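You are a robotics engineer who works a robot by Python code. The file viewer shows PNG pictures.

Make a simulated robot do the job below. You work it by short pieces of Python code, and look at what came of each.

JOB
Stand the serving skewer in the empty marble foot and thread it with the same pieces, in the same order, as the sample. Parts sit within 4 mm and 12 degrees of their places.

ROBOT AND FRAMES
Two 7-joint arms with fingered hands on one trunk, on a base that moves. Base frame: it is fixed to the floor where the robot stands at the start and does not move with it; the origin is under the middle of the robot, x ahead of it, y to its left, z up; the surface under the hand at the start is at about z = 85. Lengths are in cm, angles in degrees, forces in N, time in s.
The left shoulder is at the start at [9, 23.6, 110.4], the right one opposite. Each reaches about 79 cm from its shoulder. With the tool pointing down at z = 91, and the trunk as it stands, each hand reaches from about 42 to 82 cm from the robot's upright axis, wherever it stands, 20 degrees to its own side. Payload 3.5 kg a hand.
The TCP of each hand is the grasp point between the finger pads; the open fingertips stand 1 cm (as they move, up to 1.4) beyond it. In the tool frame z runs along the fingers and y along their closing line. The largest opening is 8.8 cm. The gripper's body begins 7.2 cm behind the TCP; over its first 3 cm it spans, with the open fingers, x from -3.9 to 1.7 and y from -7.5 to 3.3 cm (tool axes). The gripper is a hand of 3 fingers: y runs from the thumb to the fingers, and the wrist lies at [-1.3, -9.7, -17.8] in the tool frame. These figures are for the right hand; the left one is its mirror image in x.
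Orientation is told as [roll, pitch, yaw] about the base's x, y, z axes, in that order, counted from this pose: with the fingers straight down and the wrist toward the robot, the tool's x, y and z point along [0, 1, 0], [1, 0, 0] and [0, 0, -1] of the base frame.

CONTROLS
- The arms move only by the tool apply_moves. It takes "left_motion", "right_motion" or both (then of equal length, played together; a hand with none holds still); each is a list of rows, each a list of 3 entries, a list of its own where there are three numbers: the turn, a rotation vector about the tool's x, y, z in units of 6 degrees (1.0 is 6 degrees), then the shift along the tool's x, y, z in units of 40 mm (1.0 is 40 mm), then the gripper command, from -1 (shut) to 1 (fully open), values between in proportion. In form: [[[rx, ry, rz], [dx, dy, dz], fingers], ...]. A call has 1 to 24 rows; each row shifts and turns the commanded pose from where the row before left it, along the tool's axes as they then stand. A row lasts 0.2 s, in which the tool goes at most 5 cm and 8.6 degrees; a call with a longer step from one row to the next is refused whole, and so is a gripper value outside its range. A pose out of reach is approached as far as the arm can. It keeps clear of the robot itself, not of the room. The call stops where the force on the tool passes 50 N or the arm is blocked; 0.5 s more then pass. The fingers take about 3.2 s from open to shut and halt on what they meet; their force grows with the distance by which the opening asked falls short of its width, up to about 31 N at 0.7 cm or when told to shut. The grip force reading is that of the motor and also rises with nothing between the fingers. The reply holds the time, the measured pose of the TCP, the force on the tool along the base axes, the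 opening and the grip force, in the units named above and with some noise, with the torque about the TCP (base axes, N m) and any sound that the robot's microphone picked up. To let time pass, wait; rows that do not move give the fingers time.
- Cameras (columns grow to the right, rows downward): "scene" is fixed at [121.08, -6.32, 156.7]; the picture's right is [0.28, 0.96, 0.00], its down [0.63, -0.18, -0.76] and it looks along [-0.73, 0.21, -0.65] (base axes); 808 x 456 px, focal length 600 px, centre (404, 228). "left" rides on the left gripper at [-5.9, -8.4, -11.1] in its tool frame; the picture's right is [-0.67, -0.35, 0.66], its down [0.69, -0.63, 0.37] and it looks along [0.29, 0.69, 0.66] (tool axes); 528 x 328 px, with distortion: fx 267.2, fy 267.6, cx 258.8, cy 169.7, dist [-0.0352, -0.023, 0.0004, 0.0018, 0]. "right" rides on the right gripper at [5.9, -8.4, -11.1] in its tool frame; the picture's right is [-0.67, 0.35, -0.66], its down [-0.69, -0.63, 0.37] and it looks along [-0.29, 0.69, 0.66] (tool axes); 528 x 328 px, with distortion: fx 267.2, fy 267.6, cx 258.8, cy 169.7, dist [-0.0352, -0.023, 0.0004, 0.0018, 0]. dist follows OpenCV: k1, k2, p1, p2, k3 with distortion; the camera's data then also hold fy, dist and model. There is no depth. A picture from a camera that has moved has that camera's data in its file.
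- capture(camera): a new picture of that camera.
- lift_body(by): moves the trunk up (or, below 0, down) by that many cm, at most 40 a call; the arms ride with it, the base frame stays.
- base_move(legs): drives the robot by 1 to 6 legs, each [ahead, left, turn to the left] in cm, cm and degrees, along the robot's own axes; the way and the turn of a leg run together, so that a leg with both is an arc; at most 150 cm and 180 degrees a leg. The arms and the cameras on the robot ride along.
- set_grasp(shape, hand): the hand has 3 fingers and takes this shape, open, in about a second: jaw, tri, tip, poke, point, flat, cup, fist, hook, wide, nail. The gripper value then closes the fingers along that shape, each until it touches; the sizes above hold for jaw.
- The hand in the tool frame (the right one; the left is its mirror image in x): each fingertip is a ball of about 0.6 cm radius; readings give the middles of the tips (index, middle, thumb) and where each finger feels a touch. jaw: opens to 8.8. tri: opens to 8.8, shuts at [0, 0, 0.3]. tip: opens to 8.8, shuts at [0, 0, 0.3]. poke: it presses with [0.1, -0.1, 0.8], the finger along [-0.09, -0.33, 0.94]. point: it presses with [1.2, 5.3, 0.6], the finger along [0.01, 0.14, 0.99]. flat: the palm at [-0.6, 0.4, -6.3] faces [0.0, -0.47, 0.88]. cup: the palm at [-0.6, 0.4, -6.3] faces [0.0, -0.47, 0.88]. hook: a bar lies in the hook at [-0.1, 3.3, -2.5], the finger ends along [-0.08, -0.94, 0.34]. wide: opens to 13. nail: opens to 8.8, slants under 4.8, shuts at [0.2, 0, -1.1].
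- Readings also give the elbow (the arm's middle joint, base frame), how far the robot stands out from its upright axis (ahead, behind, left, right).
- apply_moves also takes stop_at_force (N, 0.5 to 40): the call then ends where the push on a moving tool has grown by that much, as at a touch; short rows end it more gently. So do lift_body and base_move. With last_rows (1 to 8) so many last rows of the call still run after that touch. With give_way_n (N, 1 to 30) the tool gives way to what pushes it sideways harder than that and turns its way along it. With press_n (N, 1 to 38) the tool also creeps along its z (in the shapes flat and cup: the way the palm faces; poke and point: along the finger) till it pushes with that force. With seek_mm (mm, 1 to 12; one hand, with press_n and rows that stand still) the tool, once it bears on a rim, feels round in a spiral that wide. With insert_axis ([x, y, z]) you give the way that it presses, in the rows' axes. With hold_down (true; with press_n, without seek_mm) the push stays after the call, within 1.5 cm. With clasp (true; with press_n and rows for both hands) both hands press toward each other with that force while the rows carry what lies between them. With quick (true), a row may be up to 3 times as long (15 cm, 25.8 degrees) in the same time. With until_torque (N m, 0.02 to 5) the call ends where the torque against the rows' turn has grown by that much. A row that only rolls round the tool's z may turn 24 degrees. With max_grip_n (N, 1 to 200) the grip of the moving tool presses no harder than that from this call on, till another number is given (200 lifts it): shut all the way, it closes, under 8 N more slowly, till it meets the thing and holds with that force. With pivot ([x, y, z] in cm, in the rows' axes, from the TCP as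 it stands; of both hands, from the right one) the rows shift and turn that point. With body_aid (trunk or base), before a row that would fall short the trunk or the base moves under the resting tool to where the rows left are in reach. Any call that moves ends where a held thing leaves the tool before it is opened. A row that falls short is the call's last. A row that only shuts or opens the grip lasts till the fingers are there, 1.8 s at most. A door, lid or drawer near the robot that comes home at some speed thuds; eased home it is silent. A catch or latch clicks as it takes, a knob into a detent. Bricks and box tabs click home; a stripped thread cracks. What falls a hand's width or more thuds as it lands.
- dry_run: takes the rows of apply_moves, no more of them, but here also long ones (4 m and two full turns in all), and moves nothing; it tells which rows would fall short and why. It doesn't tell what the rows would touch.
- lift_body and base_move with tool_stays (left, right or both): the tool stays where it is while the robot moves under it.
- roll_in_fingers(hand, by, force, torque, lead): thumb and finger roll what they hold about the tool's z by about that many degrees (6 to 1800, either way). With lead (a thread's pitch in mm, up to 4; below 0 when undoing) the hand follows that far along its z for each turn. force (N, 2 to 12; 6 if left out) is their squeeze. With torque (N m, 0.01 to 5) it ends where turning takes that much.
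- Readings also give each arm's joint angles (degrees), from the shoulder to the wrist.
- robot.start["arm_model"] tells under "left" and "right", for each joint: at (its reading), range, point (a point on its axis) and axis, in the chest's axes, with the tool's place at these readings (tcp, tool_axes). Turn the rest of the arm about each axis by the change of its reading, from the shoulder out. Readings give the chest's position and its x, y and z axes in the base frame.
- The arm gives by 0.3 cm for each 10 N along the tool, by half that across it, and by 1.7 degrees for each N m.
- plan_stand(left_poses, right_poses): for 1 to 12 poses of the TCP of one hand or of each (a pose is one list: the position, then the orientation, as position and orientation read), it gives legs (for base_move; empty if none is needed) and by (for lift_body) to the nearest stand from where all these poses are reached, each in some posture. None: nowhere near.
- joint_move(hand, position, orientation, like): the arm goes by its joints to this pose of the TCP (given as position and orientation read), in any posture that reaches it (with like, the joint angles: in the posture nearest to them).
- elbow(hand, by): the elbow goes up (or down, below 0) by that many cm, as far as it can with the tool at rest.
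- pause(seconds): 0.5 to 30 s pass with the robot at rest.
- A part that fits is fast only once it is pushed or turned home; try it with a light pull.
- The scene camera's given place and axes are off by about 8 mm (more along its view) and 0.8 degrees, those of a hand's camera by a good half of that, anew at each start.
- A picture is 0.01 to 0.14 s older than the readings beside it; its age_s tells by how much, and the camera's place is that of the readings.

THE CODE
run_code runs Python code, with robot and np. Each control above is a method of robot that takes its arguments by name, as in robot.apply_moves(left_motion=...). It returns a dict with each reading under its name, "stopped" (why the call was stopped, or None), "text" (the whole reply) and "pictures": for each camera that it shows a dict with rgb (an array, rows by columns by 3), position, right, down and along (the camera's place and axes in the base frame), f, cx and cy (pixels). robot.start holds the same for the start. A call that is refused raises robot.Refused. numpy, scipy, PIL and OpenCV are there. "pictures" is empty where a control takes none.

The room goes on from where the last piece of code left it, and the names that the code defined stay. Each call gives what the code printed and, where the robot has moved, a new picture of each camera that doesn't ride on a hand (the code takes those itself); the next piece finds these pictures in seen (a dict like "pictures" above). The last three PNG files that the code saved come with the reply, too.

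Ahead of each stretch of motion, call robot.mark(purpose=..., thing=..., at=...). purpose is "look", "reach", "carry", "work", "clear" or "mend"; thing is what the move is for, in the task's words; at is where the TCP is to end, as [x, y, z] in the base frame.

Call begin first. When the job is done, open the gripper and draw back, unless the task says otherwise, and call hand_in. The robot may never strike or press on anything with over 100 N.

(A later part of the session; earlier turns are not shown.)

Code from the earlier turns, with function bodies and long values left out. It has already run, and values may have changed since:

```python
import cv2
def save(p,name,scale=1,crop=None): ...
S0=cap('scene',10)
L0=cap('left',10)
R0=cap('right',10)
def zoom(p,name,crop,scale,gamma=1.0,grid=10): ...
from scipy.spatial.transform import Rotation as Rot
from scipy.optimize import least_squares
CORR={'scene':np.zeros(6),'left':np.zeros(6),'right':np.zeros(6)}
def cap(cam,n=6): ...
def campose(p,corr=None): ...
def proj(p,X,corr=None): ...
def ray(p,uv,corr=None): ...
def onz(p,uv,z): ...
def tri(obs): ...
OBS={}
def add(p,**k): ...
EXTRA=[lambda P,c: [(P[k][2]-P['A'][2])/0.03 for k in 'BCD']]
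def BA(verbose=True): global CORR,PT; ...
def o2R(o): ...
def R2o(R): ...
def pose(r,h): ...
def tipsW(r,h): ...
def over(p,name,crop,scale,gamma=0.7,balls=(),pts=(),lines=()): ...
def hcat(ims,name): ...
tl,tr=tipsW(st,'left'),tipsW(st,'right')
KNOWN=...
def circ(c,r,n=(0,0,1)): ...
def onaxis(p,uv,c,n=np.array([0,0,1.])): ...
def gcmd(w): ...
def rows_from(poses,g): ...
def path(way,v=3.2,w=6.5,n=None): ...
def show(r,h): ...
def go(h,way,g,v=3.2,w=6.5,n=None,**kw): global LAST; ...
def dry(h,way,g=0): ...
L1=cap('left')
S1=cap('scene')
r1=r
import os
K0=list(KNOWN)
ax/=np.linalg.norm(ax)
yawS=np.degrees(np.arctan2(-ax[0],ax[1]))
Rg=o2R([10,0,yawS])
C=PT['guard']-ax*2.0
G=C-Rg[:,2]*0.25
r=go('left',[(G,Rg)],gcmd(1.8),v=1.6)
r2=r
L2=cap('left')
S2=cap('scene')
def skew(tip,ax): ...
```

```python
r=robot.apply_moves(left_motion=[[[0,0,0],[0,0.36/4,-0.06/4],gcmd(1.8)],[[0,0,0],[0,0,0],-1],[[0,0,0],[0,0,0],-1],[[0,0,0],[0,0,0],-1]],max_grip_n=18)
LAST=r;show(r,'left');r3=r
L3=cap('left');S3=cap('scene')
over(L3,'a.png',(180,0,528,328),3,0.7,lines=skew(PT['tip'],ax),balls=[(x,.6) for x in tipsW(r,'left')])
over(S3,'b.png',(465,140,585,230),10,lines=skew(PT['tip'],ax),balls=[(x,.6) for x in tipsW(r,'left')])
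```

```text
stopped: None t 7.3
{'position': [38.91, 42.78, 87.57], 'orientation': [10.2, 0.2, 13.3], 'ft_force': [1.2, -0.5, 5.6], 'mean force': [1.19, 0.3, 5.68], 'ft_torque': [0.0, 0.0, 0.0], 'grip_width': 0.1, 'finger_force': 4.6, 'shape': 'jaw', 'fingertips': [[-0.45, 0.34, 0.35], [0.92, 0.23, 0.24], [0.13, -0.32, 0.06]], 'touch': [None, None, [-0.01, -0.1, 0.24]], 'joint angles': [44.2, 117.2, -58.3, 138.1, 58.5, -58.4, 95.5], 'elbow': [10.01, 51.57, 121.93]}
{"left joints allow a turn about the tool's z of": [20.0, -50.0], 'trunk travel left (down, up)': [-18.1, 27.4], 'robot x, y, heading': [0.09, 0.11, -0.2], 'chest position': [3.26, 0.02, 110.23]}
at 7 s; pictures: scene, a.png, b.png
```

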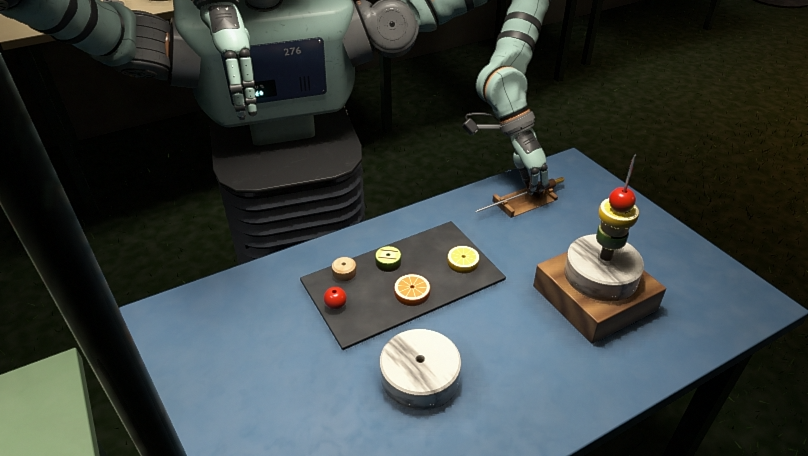

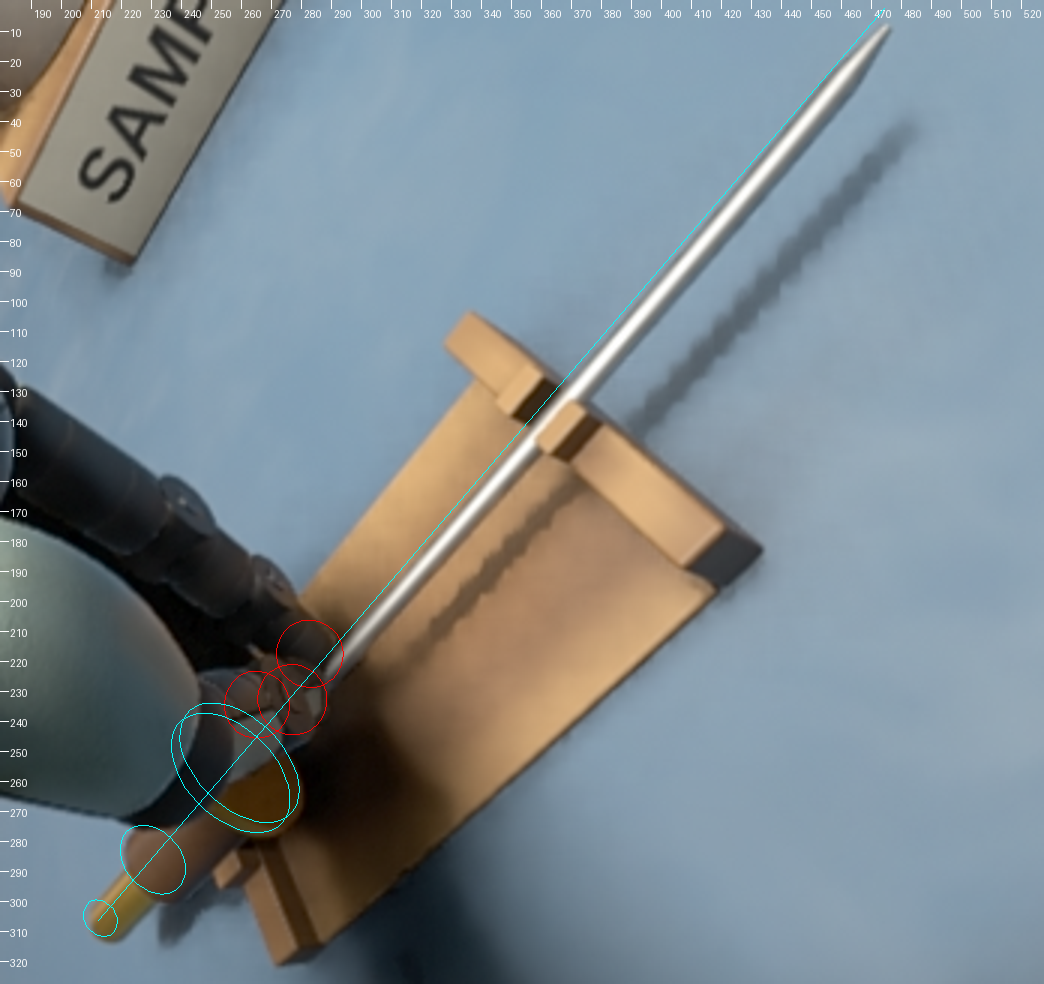

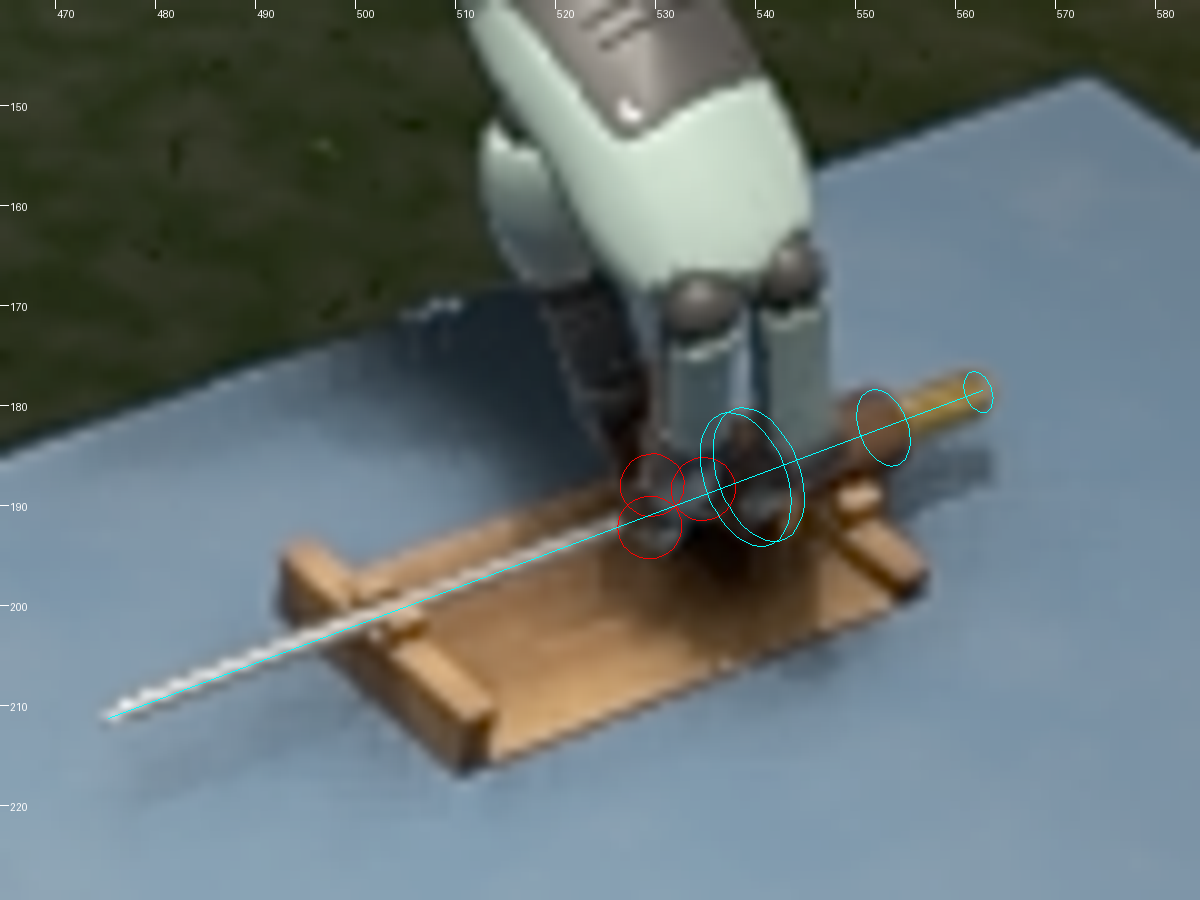

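```python
print(r3['text'])
def Z(p,crop,scale,gamma=.7,**k):
    im=over(p,'/tmp/t.png',crop,scale,gamma,**k);return im
hcat([Z(L2,(225,160,320,290),8,.45),Z(L3,(225,160,320,290),8,.45)],'a.png')
hcat([Z(S2,(510,165,555,205),18,.45),Z(S3,(510,165,555,205),18,.45)],'b.png')
for p in (L2,L3): print([proj(p,PT[k]) for k in ('rA','rB','p4','p4b','tip','tang')])
hcat([Z(L2,(170,0,490,200),3,.8,pts=[PT[k] for k in ('rA','rB','p4','p4b','tip')]),Z(L3,(170,0,490,200),3,.8,pts=[PT[k] for k in ('rA','rB','p4','p4b','tip')])],'c.png')
for i in range(4):
    q=robot.capture(camera='left');print(q['pictures']['left']['position'],q['pictures']['left']['along'])
print(q['text'])
```

```text
time_s: 7.3
left_position: [38.91, 42.78, 87.57]
left_orientation: [10.2, 0.2, 13.3]
left_ft_force: [1.2, -0.5, 5.6]
left_mean force: [1.19, 0.3, 5.68]
left_ft_torque: [0.0, 0.0, 0.0]
left_grip_width: 0.1
left_finger_force: 4.6
left_shape: jaw
left_fingertips: [[-0.45, 0.34, 0.35], [0.92, 0.23, 0.24], [0.13, -0.32, 0.06]]
left_touch: [-, -, [-0.01, -0.1, 0.24]]
left_joint angles: [44.2, 117.2, -58.3, 138.1, 58.5, -58.4, 95.5]
left_elbow: [10.01, 51.57, 121.93]
right_position: [43.45, -6.28, 117.5]
right_orientation: [0.0, 0.2, 0.0]
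right_ft_force: [0.1, 1.1, 1.0]
right_mean force: [-0.14, 0.04, -0.06]
right_ft_torque: [0.01, 0.02, -0.03]
right_grip_width: 8.78
right_finger_force: 0.0
right_shape: jaw
right_fingertips: [[0.51, 4.89, 0.16], [-0.88, 4.94, 0.29], [-0.02, -4.98, 0.16]]
right_joint angles: [138.8, 61.2, -79.8, 113.5, -116.9, 107.2, -131.3]
right_elbow: [28.27, -35.43, 132.05]
left joints allow a turn about the tool's z of: [20.0, -50.0]
trunk travel left (down, up): [-18.1, 27.4]
robot x, y, heading: [0.09, 0.11, -0.2]
stands out: [49.9, 23.0, 59.4, 41.5]
chest position: [3.26, 0.02, 110.23]
chest axes: [[0.9801, -0.0001, -0.1987], [0.0, 1.0, -0.0005], [0.1987, 0.0004, 0.9801]]
[array([329.73,  94.61]), array([414.25, 165.27]), array([178.78,  63.88]), array([220.66,  84.6 ]), array([465.15,  -1.89]), array([210.97, 299.68])]
[array([334.36,  99.3 ]), array([422.39, 173.49]), array([180.16,  66.25]), array([222.32,  86.93]), array([474.3 ,   2.33]), array([213.04, 306.05])]
[32.57 33.29 97.33] [ 0.58  0.55 -0.6 ]
[32.57 33.29 97.33] [ 0.58  0.55 -0.6 ]
[32.57 33.29 97.33] [ 0.58  0.55 -0.6 ]
[32.57 33.29 97.33] [ 0.58  0.55 -0.6 ]
taken
at 7 s; pictures: b.png, t.png, c.png
```

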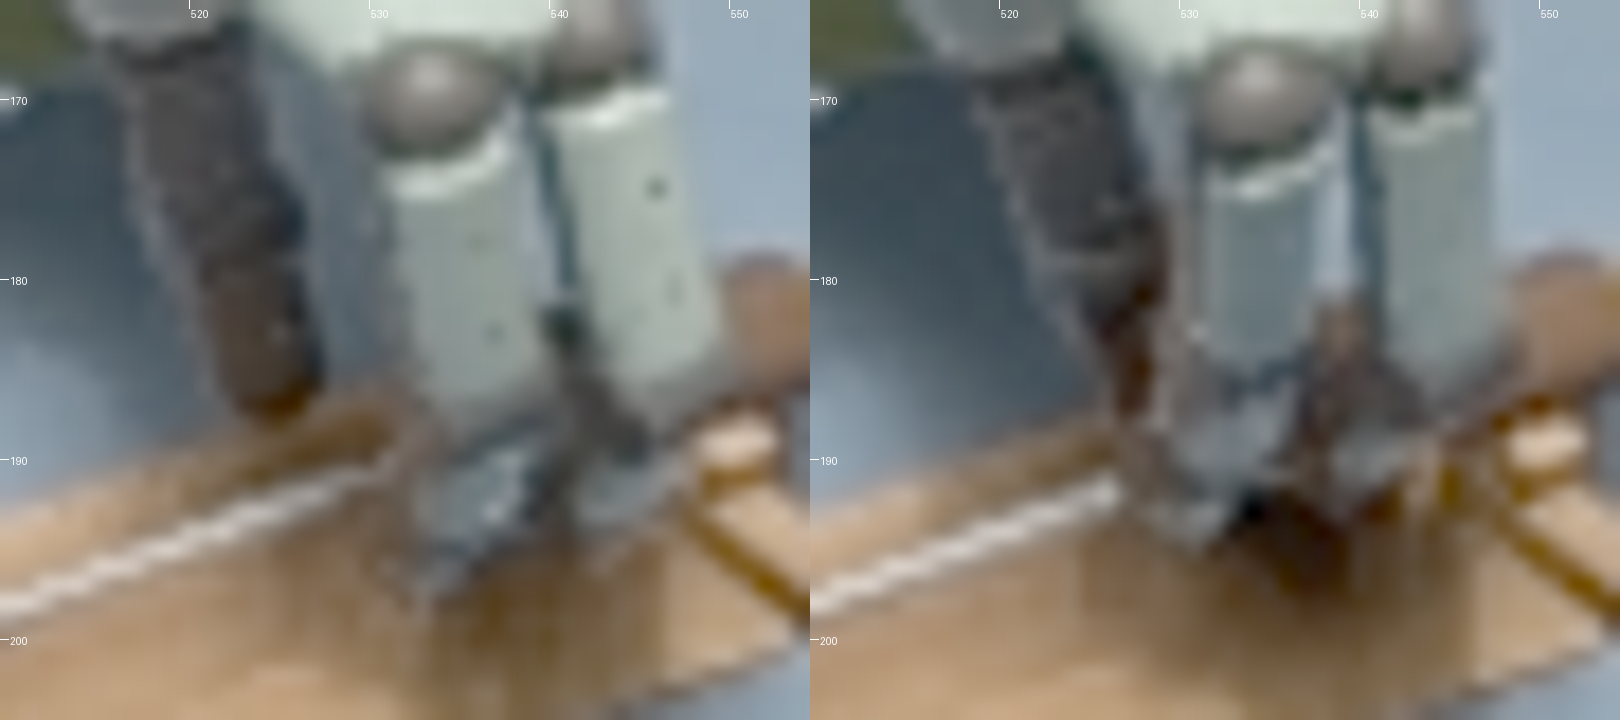

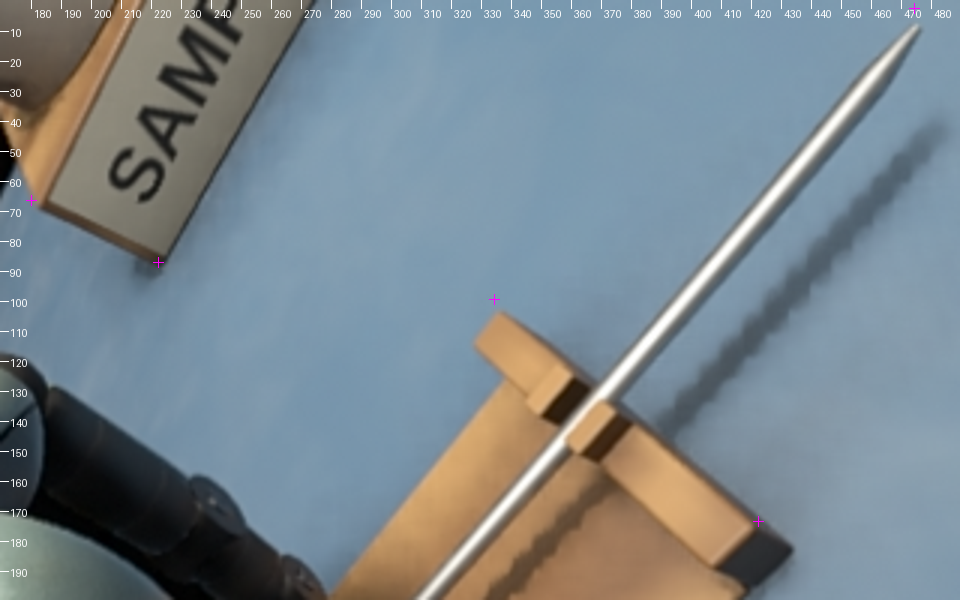

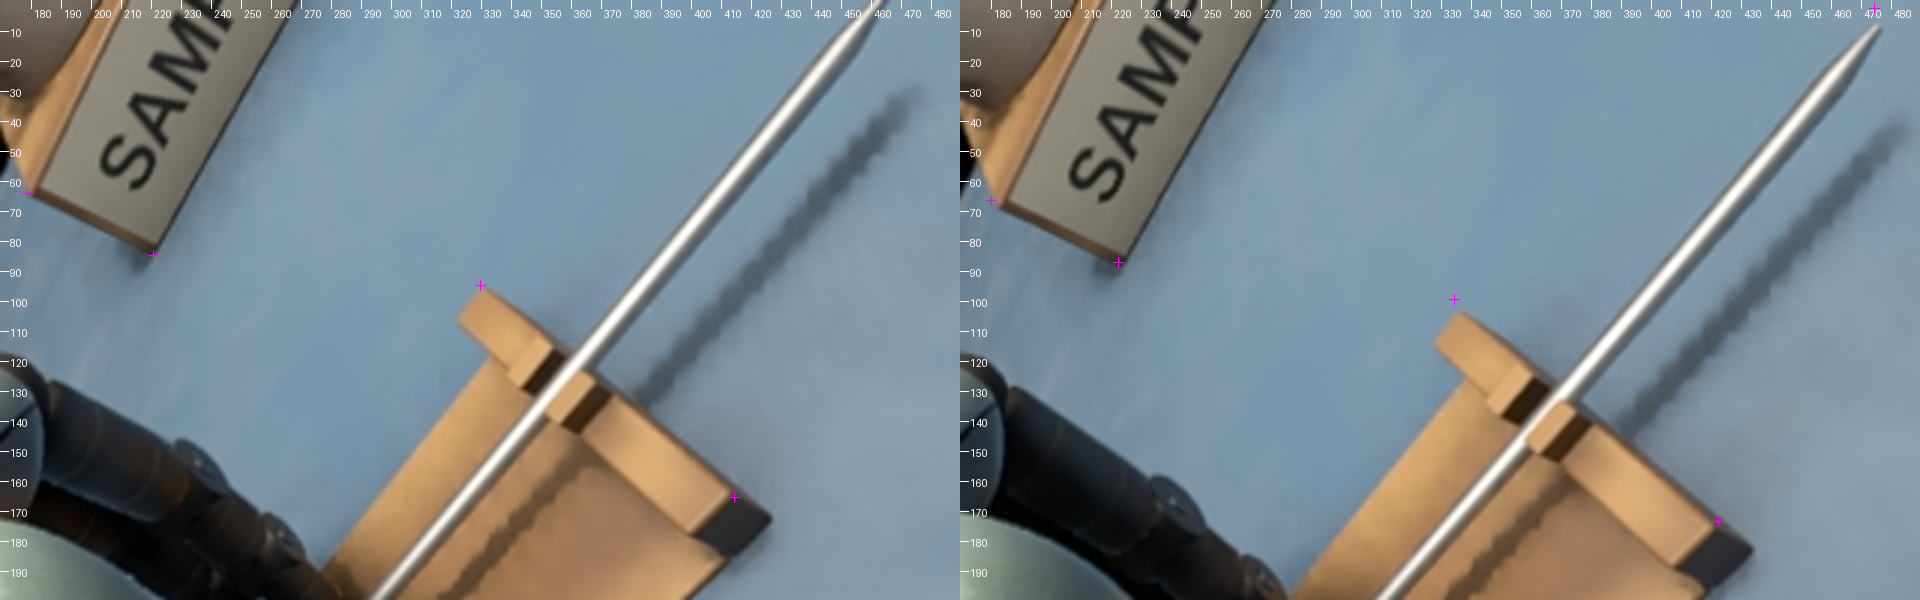

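View /workdir/runs/start0/a.png

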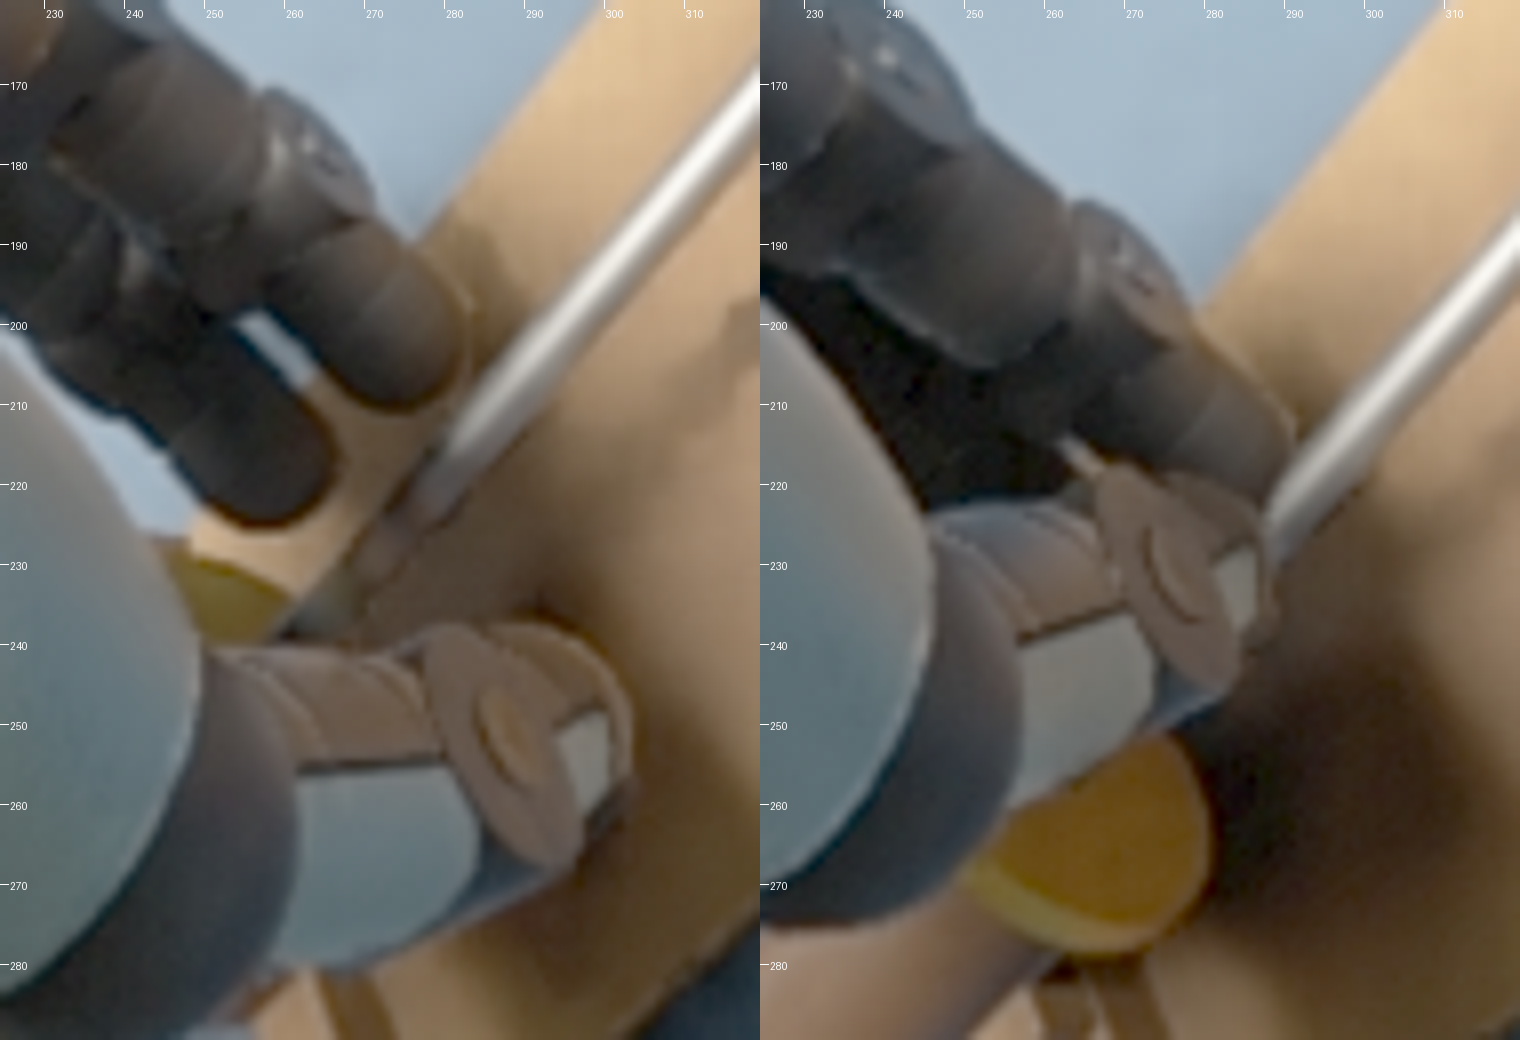

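```python
def Z(p,crop,scale,gamma=.7,**k): return over(p,'/tmp/t.bmp',crop,scale,gamma,**k)
robot.mark(purpose='mend',thing='serving skewer',at=[38.85,43.05,86.75])
r=robot.apply_moves(left_motion=[[[0,0,0],[0,0,0],gcmd(1.5)],[[0,0,0],[0,-0.04/4,0.25/4],gcmd(1.5)],[[0,0,0],[0,-0.04/4,0.23/4],gcmd(1.5)]])
LAST=r;show(r,'left');r4=r
L4=cap('left')
p,R=pose(r,'left');print('rod in tool',R.T@(C-p))
over(L4,'a.png',(170,0,528,328),3,0.7,lines=skew(PT['tip'],ax),pts=[PT[k] for k in ('rA','rB','p4','p4b')])
```

```text
stopped: None t 9.3
{'position': [39.03, 43.15, 87.01], 'orientation': [10.2, 0.3, 13.3], 'ft_force': [-0.6, 0.3, -0.9], 'ft_torque': [0.0, 0.0, 0.01], 'grip_width': 1.66, 'finger_force': 0.1, 'shape': 'jaw', 'fingertips': [[-0.5, 1.31, 0.29], [0.92, 1.3, 0.28], [0.07, -1.45, 0.21]], 'joint angles': [43.6, 116.7, -58.9, 137.4, 57.1, -57.7, 95.7], 'elbow': [9.89, 51.71, 121.16]}
{"left joints allow a turn about the tool's z of": [20.0, -50.0], 'trunk travel left (down, up)': [-18.1, 27.3], 'robot x, y, heading': [0.09, 0.11, -0.2], 'chest position': [3.34, 0.13, 110.23]}
rod in tool [-0.06 -0.28 -0.1 ]
at 9 s; pictures: scene, a.png
```

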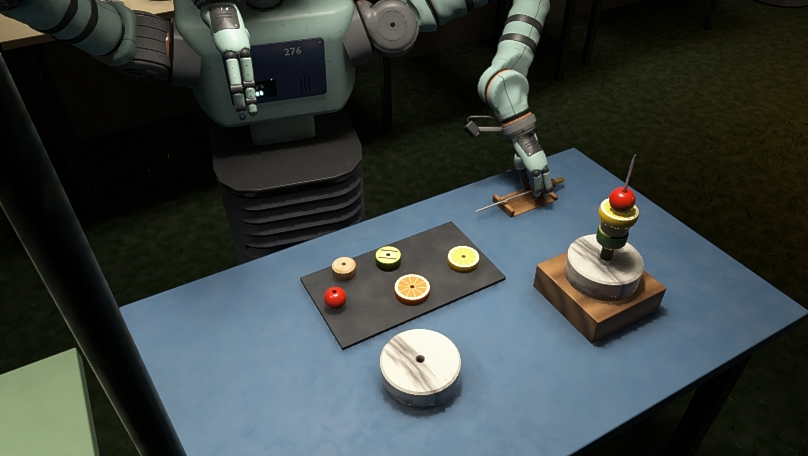

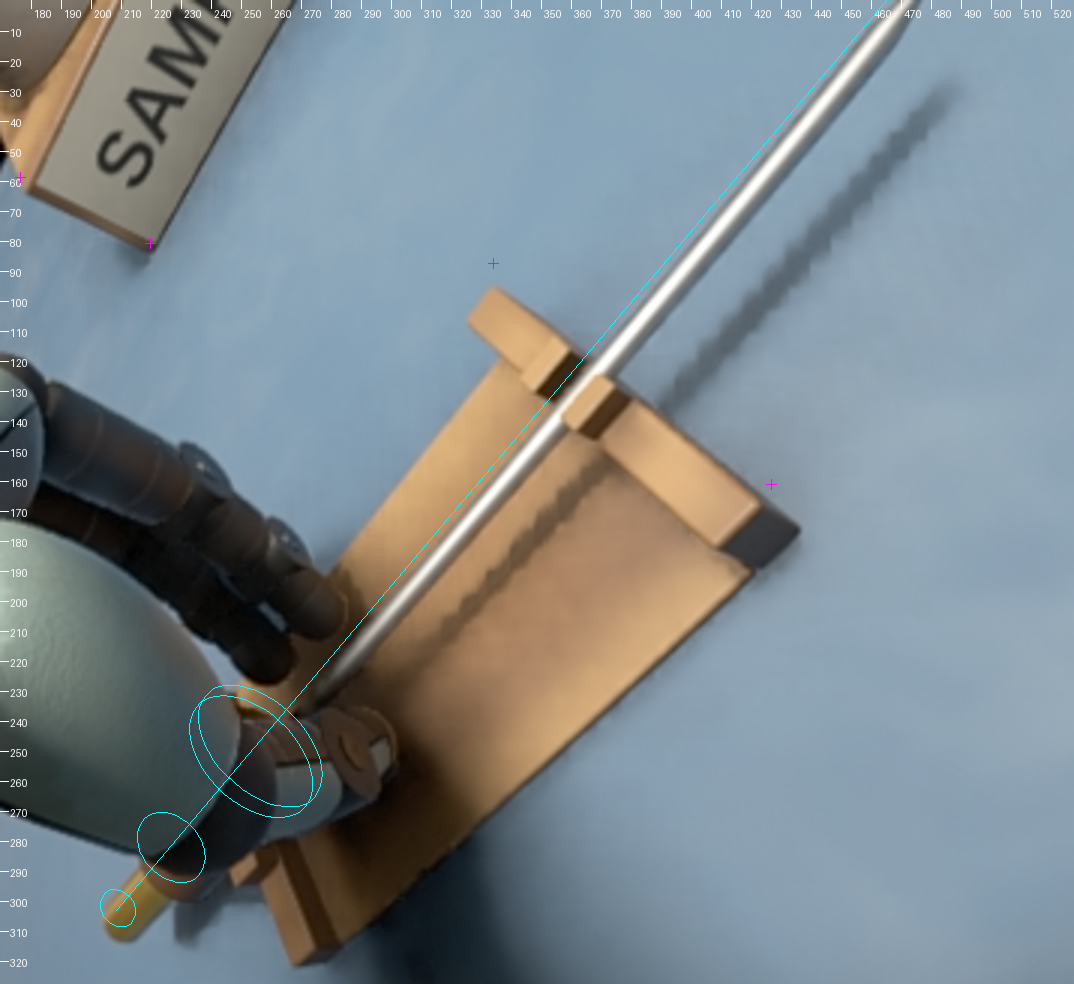

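```python
S4=cap('scene',10)
def shift(pa,pb,crop):
    a=cv2.cvtColor(pa['rgb'].astype(np.float32),cv2.COLOR_RGB2GRAY);b=cv2.cvtColor(pb['rgb'].astype(np.float32),cv2.COLOR_RGB2GRAY)
    W=np.array([[1,0,crop[0]],[0,1,crop[1]]],np.float32)
    cc,W=cv2.findTransformECC(a[crop[1]:crop[3],crop[0]:crop[2]],b,W,cv2.MOTION_TRANSLATION,(3,100,1e-6),None,1)
    return round(cc,3),W[:,2]-crop[:2]
for S in (S2,S3,S4): print(shift(S0,S,(503,205,520,221)),shift(S0,S,(488,190,499,200)),shift(S0,S,(470,204,490,217)),shift(S0,S,(530,255,560,295)),'hand',shift(S2,S,(512,145,548,172)))
hcat([Z(S0,(465,165,570,225),9),Z(S4,(465,165,570,225),9)],'a.png')
hcat([Z(L1,(380,155,470,245),7,1),Z(L2,(315,85,440,200),5,1),Z(L4,(315,85,440,200),5,1)],'b.png')
AM=robot.start['arm_model']
def fk(h,q,r):
    m=AM[h];p=np.array(m['tcp']);R=np.array(m['tool_axes']).T
    for i in range(6,-1,-1):
        a=np.array(m['axis'][i]);a/=np.linalg.norm(a);Q=Rot.from_rotvec(a*np.radians(q[i]-m['at'][i])).as_matrix();c=np.array(m['point'][i])
        p=c+Q@(p-c);R=Q@R
    A=np.array(r['chest axes']).T
    return np.array(r['chest position'])+A@p,A@R
for rr in (robot.start,r1,r2,r3,r4):
    p,R=fk('left',rr['left_joint angles'],rr);print(p,R2o(R),rr['left_position'],rr['left_orientation'],rr['right_position'],rr['chest position'])
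```

```text
(0.991, array([-0.02, -0.  ])) (0.988, array([-0.07, -0.17])) (1.0, array([ 0.01, -0.  ])) (1.0, array([-0., -0.])) hand (1.0, array([0., 0.]))
(0.987, array([-0.04,  0.01])) (0.99, array([-0.06, -0.16])) (0.984, array([-0.95, -0.01])) (1.0, array([-0.  , -0.01])) hand (0.978, array([0.96, 0.07]))
(0.988, array([-0.05,  0.01])) (0.989, array([-0.06, -0.15])) (0.983, array([-0.96, -0.01])) (1.0, array([-0.  , -0.01])) hand (0.985, array([2.27, 2.43]))
[ 43.15  35.42 117.88] [ 0.05 -0.21  0.09] [43.4, 35.54, 117.56] [0.0, 0.0, 0.2] [43.44, -6.23, 117.48] [3.28, 0.09, 110.09]
[38.86 41.27 97.2 ] [ 9.61 -0.28 12.75] [39.28, 41.44, 97.15] [9.7, -0.1, 12.8] [43.43, -6.23, 117.52] [3.23, 0.09, 110.12]
[38.29 42.83 87.5 ] [10.29  0.08 13.37] [38.46, 42.93, 87.2] [10.2, 0.3, 13.3] [43.44, -6.23, 117.52] [3.24, 0.1, 110.12]
[38.79 42.74 87.93] [10.41 -0.08 13.28] [38.91, 42.78, 87.57] [10.2, 0.2, 13.3] [43.45, -6.28, 117.5] [3.26, 0.02, 110.23]
[38.88 43.16 87.32] [10.37  0.02 13.32] [39.03, 43.15, 87.01] [10.2, 0.3, 13.3] [43.45, -6.22, 117.47] [3.34, 0.13, 110.23]
at 9 s; pictures: a.png, b.png
```

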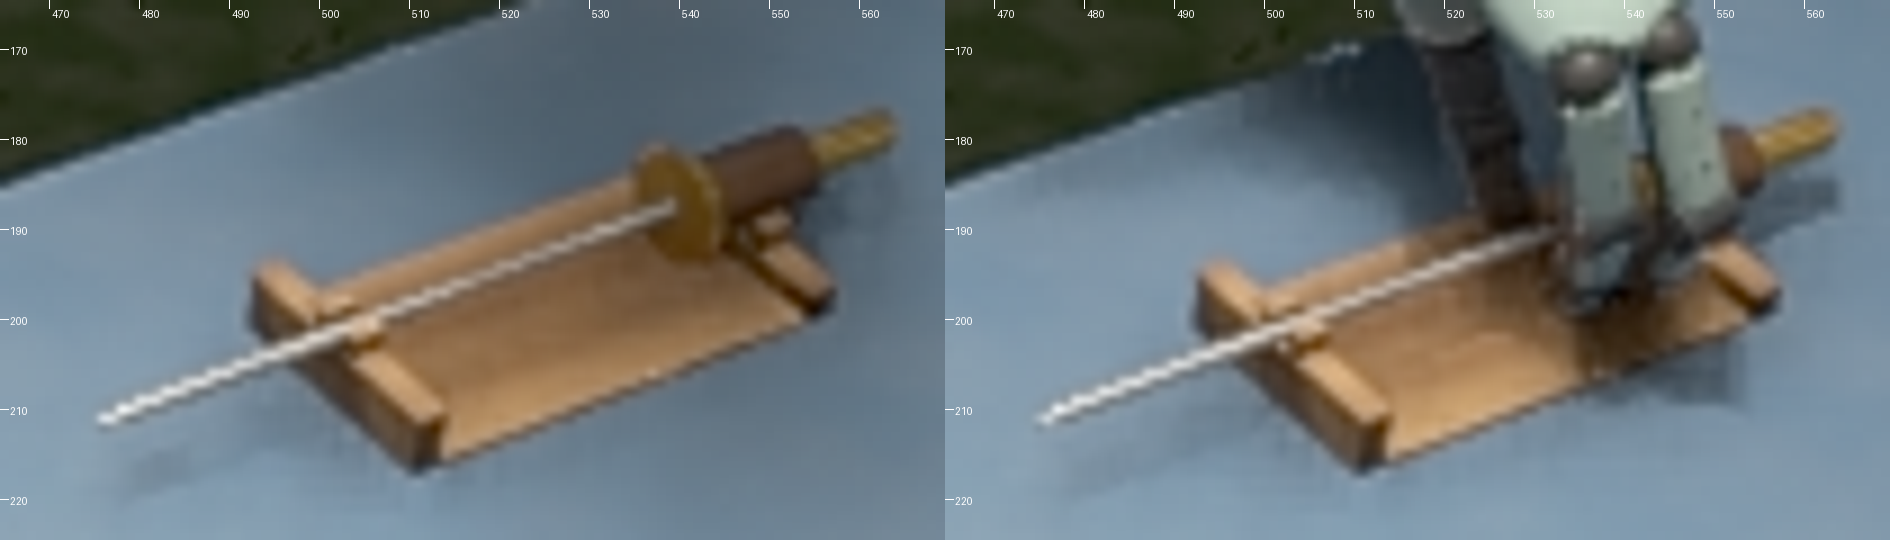

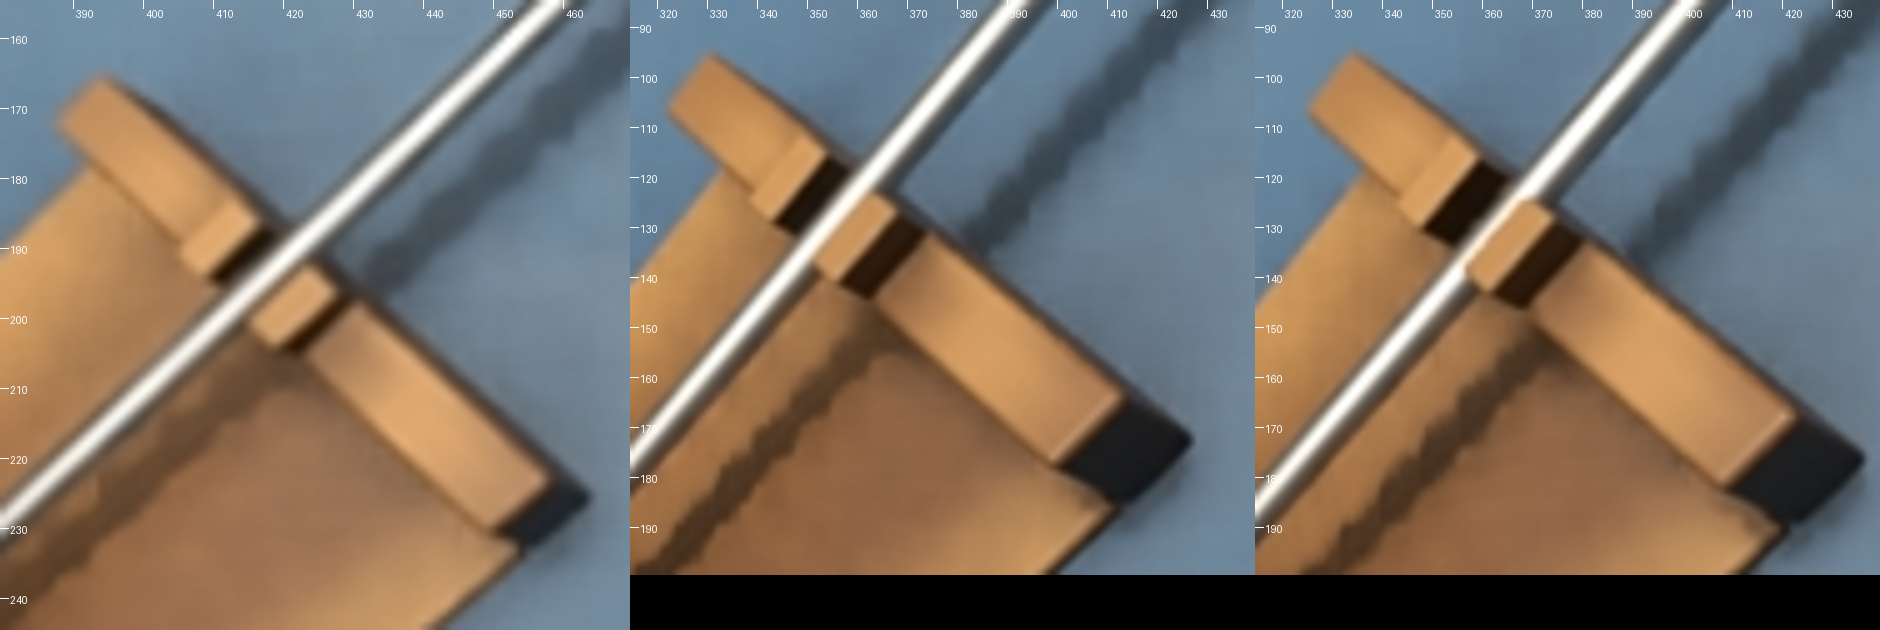

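```python
L4b=cap('left')
for L,rr in ((L0,robot.start),(L1,r1),(L2,r2),(L3,r3),(L4,r4),(L4b,r4)):
    p,R=pose(rr,'left');print(L['position'],R.T@(L['position']-p),np.round(R.T@L['along'],4).tolist(),np.round(R.T@L['right'],4).tolist(),L['age_s'],proj(L,PT['rA']))
print(shift(L4,L4b,(315,85,440,200)))
over(L4b,'a.png',(170,0,528,328),3,0.7,lines=skew(PT['tip'],ax),pts=[PT[k] for k in ('rA','rB','p4','p4b')])
```

```text
[ 34.95  29.66 128.73] [ -5.85  -8.47 -11.17] [0.2824, 0.6939, 0.6624] [-0.6707, -0.3509, 0.6535] 0.102 [410.99 283.83]
[ 32.54  32.02 106.92] [ -5.93  -8.64 -10.94] [0.2841, 0.6946, 0.6609] [-0.6704, -0.3489, 0.6549] 0.098 [394.16 164.84]
[32.16 33.25 97.31] [ -6.06  -8.41 -11.32] [0.2859, 0.6957, 0.6589] [-0.6683, -0.348, 0.6575] 0.104 [329.73  94.61]
[32.57 33.29 97.33] [ -5.93  -8.39 -10.95] [0.2871, 0.6961, 0.658] [-0.6676, -0.3473, 0.6586] 0.111 [334.36  99.3 ]
[32.5  33.75 96.84] [ -5.79  -8.57 -10.98] [0.2865, 0.6945, 0.6598] [-0.6689, -0.348, 0.6568] 0.121 [333.95  87.33]
[32.5  33.75 96.84] [ -5.79  -8.57 -10.98] [0.2865, 0.6945, 0.6598] [-0.6689, -0.348, 0.6568] 0.121 [333.95  87.33]
(1.0, array([-0.,  0.]))
at 9 s; pictures: a.png
```

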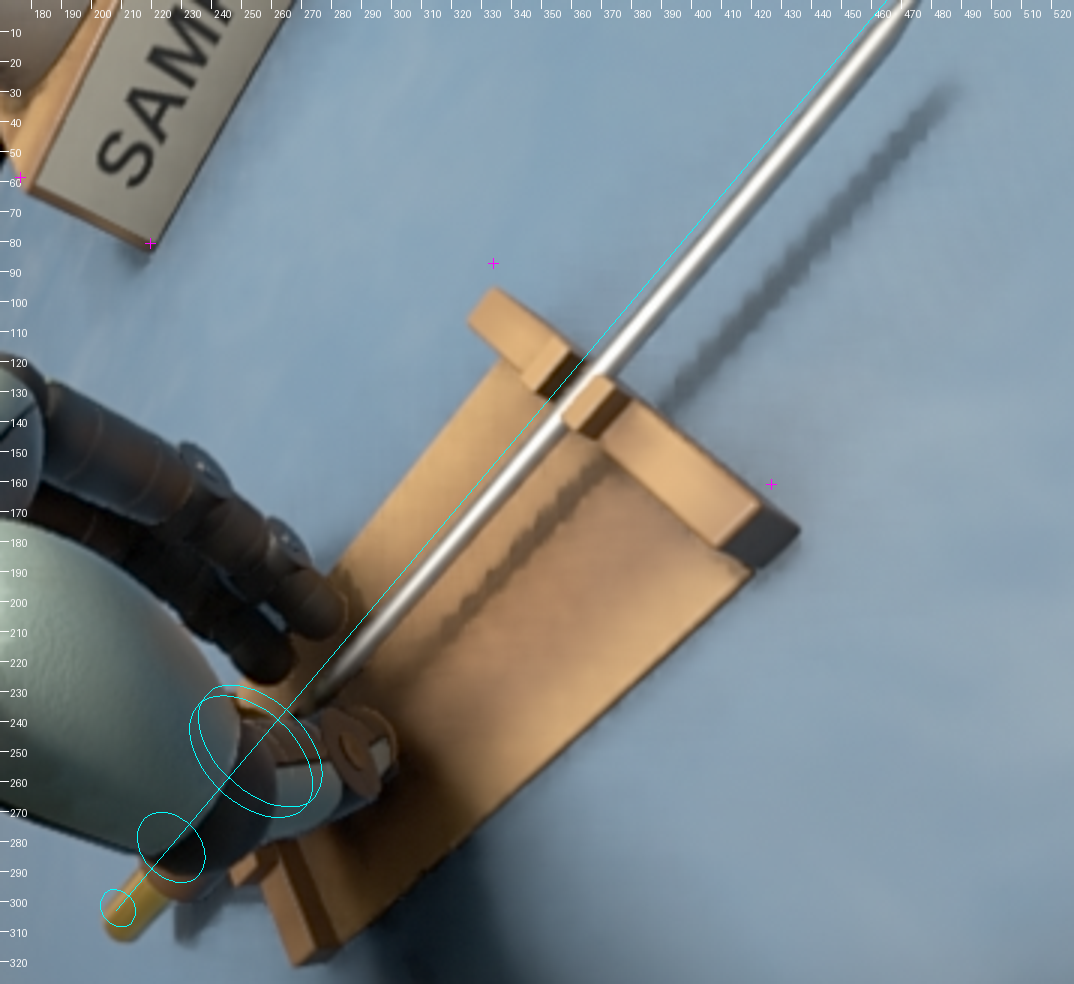

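```python
MOUNT={'left':(np.array([-5.9,-8.4,-11.1]),np.array([[-0.669,-0.348,0.657],[0.686,-0.629,0.366],[0.285,0.695,0.660]]).T),
       'right':(np.array([5.9,-8.4,-11.1]),np.array([[-0.669,0.348,-0.657],[-0.686,-0.629,0.366],[-0.285,0.695,0.660]]).T)}
def fixcam(P,r):
    h=P['cam']
    if h=='scene': return P
    P.setdefault('orig',{k:P[k] for k in ('position','right','down','along')})
    p,R=pose(r,h);P['position']=p+R@MOUNT[h][0];M=R@MOUNT[h][1]
    P['right'],P['down'],P['along']=M.T;P['tcp']=(p,R);return P
for L,rr in ((L0,robot.start),(R0,robot.start),(L1,r1),(L2,r2),(L3,r3),(L4,r4)): fixcam(L,rr)
add(L2,rA=(330.3,94.8),rB=(413.5,164),rC=(427.3,172.3),p4=(179.7,63.5),p4b=(221,84),tang=(210.5,299))
add(L4,rA=(334,94.7),rB=(422.7,167.2),rC=(437,176.2),p4=(178.5,63),p4b=(220.3,83.7))
add(L3,rA=(336,102.8),rB=(420.7,174.3),rC=(434.5,182.8),p4=(182.3,68),p4b=(223.5,88.3))
add(L1,rC=(464.2,225.6));add(S0,rC=(492,200.3))
BA()
for L in (L2,L3,L4):
    p,R=L['tcp'];print(R.T@(PT['guard']-2*ax-p))
```

```text
scene [-1.2  -0.61  0.24 -0.18  0.87  0.61] [0.36 0.26 0.21 0.17 0.22 0.14]
left [-0.79  0.16  0.79  0.62  0.29  0.97] [0.14 0.16 0.1  0.11 0.14 0.16]
right [-0.23 -0.16 -0.17 -0.62 -0.05  0.49] [0.19 0.22 0.2  0.28 0.23 0.25]
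foot [72.15 10.06 89.2 ] [0.16 0.11 0.15] [0.57, 0.24, 0.39]
orange [57.15 13.66 87.41] [0.15 0.09 0.15] [0.28, 0.4, 0.29]
lemon [52.92 24.11 87.33] [0.15 0.1  0.15] [0.12, 0.09]
zuc [49.35 11.84 87.95] [0.17 0.09 0.15] [0.19, 0.14]
mush [49.72  4.16 88.31] [0.17 0.09 0.15] [0.35, 0.27]
tom [56.06  1.34 89.09] [0.17 0.09 0.14] [0.1, 0.09]
A [48.26 -3.04 85.8 ] [0.19 0.1  0.14] [0.45, 0.27]
B [64.55  0.54 85.81] [0.17 0.1  0.14] [0.1, 0.19, 0.37]
C [58.26 29.59 85.83] [0.15 0.1  0.14] [0.29, 0.87, 0.75]
D [41.69 26.15 85.78] [0.15 0.1  0.14] [0.73, 0.24]
tip [41.92 30.82 86.89] [0.15 0.09 0.14] [0.26, 0.49, 0.26]
p1 [60.93 33.36 90.2 ] [0.15 0.1  0.13] [0.29, 1.0, 0.39]
p2 [74.34 36.25 90.14] [0.15 0.14 0.16] [0.37, 0.6]
p3 [71.42 49.82 90.15] [0.16 0.15 0.17] [0.16, 0.24]
p1b [60.86 33.35 85.38] [0.15 0.1  0.14] [0.33, 0.7, 0.4]
guard [38.7  45.62 86.94] [0.17 0.13 0.16] [0.15, 0.36]
tang [37.35 51.63 86.67] [0.18 0.17 0.15] [2.42, 0.88, 0.84]
p4 [58.02 46.97 89.91] [0.21 0.11 0.13] [2.08, 0.68, 1.01, 0.1, 0.19]
p4b [58.   46.98 85.07] [0.21 0.11 0.14] [1.46, 0.58, 1.0, 0.5, 0.15]
rA [43.64 37.48 86.3 ] [0.17 0.1  0.15] [1.18, 1.35, 1.63, 1.21, 0.71]
rB [37.73 36.23 86.08] [0.16 0.1  0.19] [0.97, 1.59, 0.09, 2.74, 1.8, 1.16]
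rC [37.67 36.24 84.63] [0.17 0.11 0.24] [1.73, 1.25, 1.74, 1.61, 1.56]
[0.51 0.84 0.35]
[0.69 0.44 0.76]
[0.46 0.24 0.15]
at 9 s; pictures: none, as the robot has not moved
```

```python
def campose(p,corr=None):
    cc=(corr or CORR);c=cc[p['cam']]
    M=np.array([p['right'],p['down'],p['along']],float).T
    u,_,vt=np.linalg.svd(M);M=u@vt
    o=np.array(p['position'])+M@c[:3];M=M@cv2.Rodrigues(np.radians(c[3:]))[0]
    e=cc.get(p.get('id'))
    if e is not None: o=o+e[:3];M=cv2.Rodrigues(np.radians(e[3:]))[0]@M
    return o,M
PICS={}
def reg(**k):
    for n,p in k.items(): p['id']=n;PICS[n]=p;CORR.setdefault(n,np.zeros(6))
reg(L0=L0,R0=R0,L1=L1,L2=L2,L3=L3,L4=L4)
SIG=[.12,.12]
def BA(verbose=True):
    global CORR,PT
    names=[n for n in OBS if len(OBS[n])>1];keys=list(CORR);m=6*len(keys)
    x0=np.concatenate([CORR[c] for c in keys]+[PT[n] if n in PT else tri(OBS[n]) for n in names])
    by={}
    for i,n in enumerate(names):
        for p,uv in OBS[n]: by.setdefault(id(p),(p,[],[]));by[id(p)][1].append(i);by[id(p)][2].append(uv)
    def un(x): return {c:x[6*i:6*i+6] for i,c in enumerate(keys)},{n:x[m+3*i:m+3+3*i] for i,n in enumerate(names)}
    def f(x):
        c,P=un(x);X=x[m:].reshape(-1,3);r=[((proj(p,X[ii],c)-np.array(uv))/0.4).ravel() for p,ii,uv in by.values()]
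        for k in keys: r.append(c[k]/({'scene':[.5,.5,.9,.5,.5,.5],'left':[.3,.3,.4,.3,.3,.3],'right':[.3,.3,.4,.3,.3,.3]}.get(k,[SIG[0]]*3+[SIG[1]]*3)))
        for e in EXTRA: r.append(np.ravel(e(P,c)))
        return np.concatenate(r)
    s=least_squares(f,x0,loss='soft_l1',f_scale=2);CORR,PT=un(s.x)
    sd=np.sqrt(np.diag(np.linalg.inv(s.jac.T@s.jac)));cs,Ps=un(sd);print('cost',s.cost)
    if verbose:
        for c in CORR: print(c,CORR[c],cs[c])
        for n in names:
            if verbose is True or n in verbose: print(n,PT[n],Ps[n],[round(float(np.linalg.norm(proj(p,PT[n])-uv)),2) for p,uv in OBS[n]])
def rod():
    for L in (L2,L3,L4):
        o,M=campose(L);c=CORR['left'];M0=M@cv2.Rodrigues(np.radians(c[3:]))[0].T;R=M0@MOUNT['left'][1].T;p=o-M0@c[:3]-R@MOUNT['left'][0]
        print(L['id'],'cam',o,'tcp',p,'rod',R.T@(PT['guard']-2*ax-p))
BA(['guard','rA','rB','p4','foot','tang']);rod()
for L in PICS.values(): L['fix']={k:L[k] for k in L['orig']};L.update(L['orig'])
BA(['guard','rA','rB','p4','foot','tang']);rod()
```

```text
cost 15.6609740530029
scene [ 0.56  0.02  0.05  0.23 -0.24  0.31] [0.32 0.26 0.21 0.17 0.2  0.12]
left [-0.42 -0.01  0.43 -0.14 -0.08  0.31] [0.14 0.19 0.12 0.17 0.19 0.18]
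right [-0.08 -0.01 -0.2  -0.15 -0.03  0.07] [0.21 0.21 0.23 0.23 0.24 0.23]
L0 [ 0.04 -0.03  0.05  0.03 -0.01 -0.09] [0.1  0.09 0.1  0.11 0.11 0.09]
R0 [-0.02  0.02  0.    0.    0.02 -0.02] [0.12 0.11 0.12 0.12 0.12 0.12]
L1 [-0.08  0.04 -0.19 -0.02  0.1   0.07] [0.07 0.07 0.08 0.11 0.11 0.08]
L2 [ 0.08 -0.03  0.09  0.02 -0.05  0.04] [0.07 0.06 0.08 0.11 0.11 0.08]
L3 [ 0.04  0.07  0.02  0.   -0.01 -0.03] [0.06 0.06 0.08 0.11 0.11 0.08]
L4 [-0.05 -0.01  0.02  0.02 -0.02  0.01] [0.06 0.06 0.08 0.11 0.11 0.08]
foot [72.25 10.24 89.22] [0.16 0.11 0.17] [0.18, 0.08, 0.17]
guard [38.15 45.12 86.99] [0.18 0.15 0.18] [0.09, 0.22]
tang [36.85 50.91 86.92] [0.19 0.17 0.17] [0.1, 0.07, 0.08]
p4 [57.34 46.77 90.08] [0.2  0.14 0.17] [0.25, 0.3, 0.12, 0.22, 0.16]
rA [43.07 37.08 86.74] [0.18 0.12 0.17] [0.24, 0.58, 0.11, 0.06, 0.17]
rB [37.33 35.75 86.65] [0.18 0.12 0.17] [0.32, 0.1, 0.09, 0.34, 0.17, 0.34]
L2 cam [32.55 33.9  97.27] tcp [38.54 42.9  87.29] rod [0.19 0.12 0.34]
L3 cam [32.95 33.85 97.56] tcp [38.96 42.84 87.59] rod [ 0.29 -0.27  0.66]
L4 cam [32.99 34.14 97.02] tcp [38.98 43.14 87.03] rod [ 0.11 -0.36  0.07]
cost 16.658352672440863
scene [ 0.58  0.03  0.05  0.23 -0.26  0.32] [0.32 0.26 0.21 0.17 0.2  0.12]
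left [-0.41 -0.05  0.52 -0.13 -0.24  0.33] [0.14 0.19 0.12 0.17 0.2  0.18]
right [-0.16 -0.07 -0.23 -0.13 -0.06  0.1 ] [0.21 0.21 0.23 0.23 0.24 0.23]
L0 [ 0.03 -0.02  0.03  0.04 -0.01 -0.06] [0.1  0.09 0.1  0.11 0.11 0.09]
R0 [-0.01  0.03  0.    0.01  0.02 -0.02] [0.12 0.12 0.12 0.12 0.12 0.12]
L1 [ 0.03  0.07 -0.05  0.01  0.05  0.04] [0.07 0.07 0.08 0.11 0.11 0.08]
L2 [-0.04  0.11 -0.12  0.01  0.01  0.07] [0.06 0.07 0.08 0.11 0.1  0.08]
L3 [-0.05  0.02  0.08 -0.01 -0.01 -0.02] [0.06 0.07 0.08 0.11 0.11 0.08]
L4 [ 0.06 -0.13  0.08  0.01 -0.06 -0.03] [0.06 0.07 0.08 0.11 0.11 0.08]
foot [72.24 10.24 89.21] [0.16 0.11 0.17] [0.18, 0.07, 0.18]
guard [38.14 45.11 86.98] [0.19 0.15 0.18] [0.12, 0.28]
tang [36.84 50.88 86.93] [0.19 0.17 0.17] [0.12, 0.08, 0.1]
p4 [57.31 46.76 90.08] [0.2  0.15 0.17] [0.24, 0.32, 0.12, 0.25, 0.15]
rA [43.06 37.08 86.7 ] [0.18 0.12 0.17] [0.27, 0.54, 0.21, 0.08, 0.33]
rB [37.31 35.75 86.64] [0.18 0.12 0.17] [0.31, 0.12, 0.14, 0.33, 0.17, 0.36]
L2 cam [32.55 33.87 97.2 ] tcp [38.45 42.86 87.27] rod [0.2  0.2  0.33]
L3 cam [32.95 33.81 97.43] tcp [38.89 42.81 87.53] rod [ 0.3  -0.21  0.62]
L4 cam [32.99 34.12 96.93] tcp [38.89 43.11 87.  ] rod [ 0.12 -0.29  0.04]
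at 9 s; pictures: none, as the robot has not moved
```

```python
for L in PICS.values(): L.update(L['fix'])
BA(False)
def capf(h,n=6): return fixcam(cap(h,n),LAST)
robot.mark(purpose='mend',thing='serving skewer',at=[38.8,43.1,86.7])
r=robot.apply_moves(left_motion=[[[0,0,0],[-0.05/4,-0.22/4,0.32/4],gcmd(1.5)],[[0,0,0],[0,0,0],gcmd(1.5)],[[0,0,0],[0,0,0],-1],[[0,0,0],[0,0,0],-1],[[0,0,0],[0,0,0],-1]],max_grip_n=18)
LAST=r;show(r,'left');r5=r
L5=capf('left')
over(L5,'a.png',(170,0,528,328),3,0.7)
```

```text
cost 15.660974052972469
stopped: None t 11.4
{'position': [38.81, 43.1, 86.64], 'orientation': [10.2, 0.3, 13.3], 'ft_force': [0.4, 0.8, 0.3], 'mean force': [0.35, 0.15, 0.04], 'ft_torque': [0.01, 0.04, 0.02], 'grip_width': 0.0, 'finger_force': 18.3, 'shape': 'jaw', 'fingertips': [[-0.38, 0.02, 0.3], [0.99, 0.1, 0.23], [0.14, -0.31, 0.14]], 'touch': [[-0.6, 0.21, -0.9], None, None], 'joint angles': [43.1, 116.5, -59.3, 137.8, 55.8, -57.8, 96.8], 'elbow': [10.19, 51.92, 121.15]}
{"left joints allow a turn about the tool's z of": [20.0, -50.0], 'trunk travel left (down, up)': [-18.1, 27.3], 'robot x, y, heading': [0.09, 0.11, -0.2], 'chest position': [3.34, 0.13, 110.23]}
at 11 s; pictures: scene, a.png
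```

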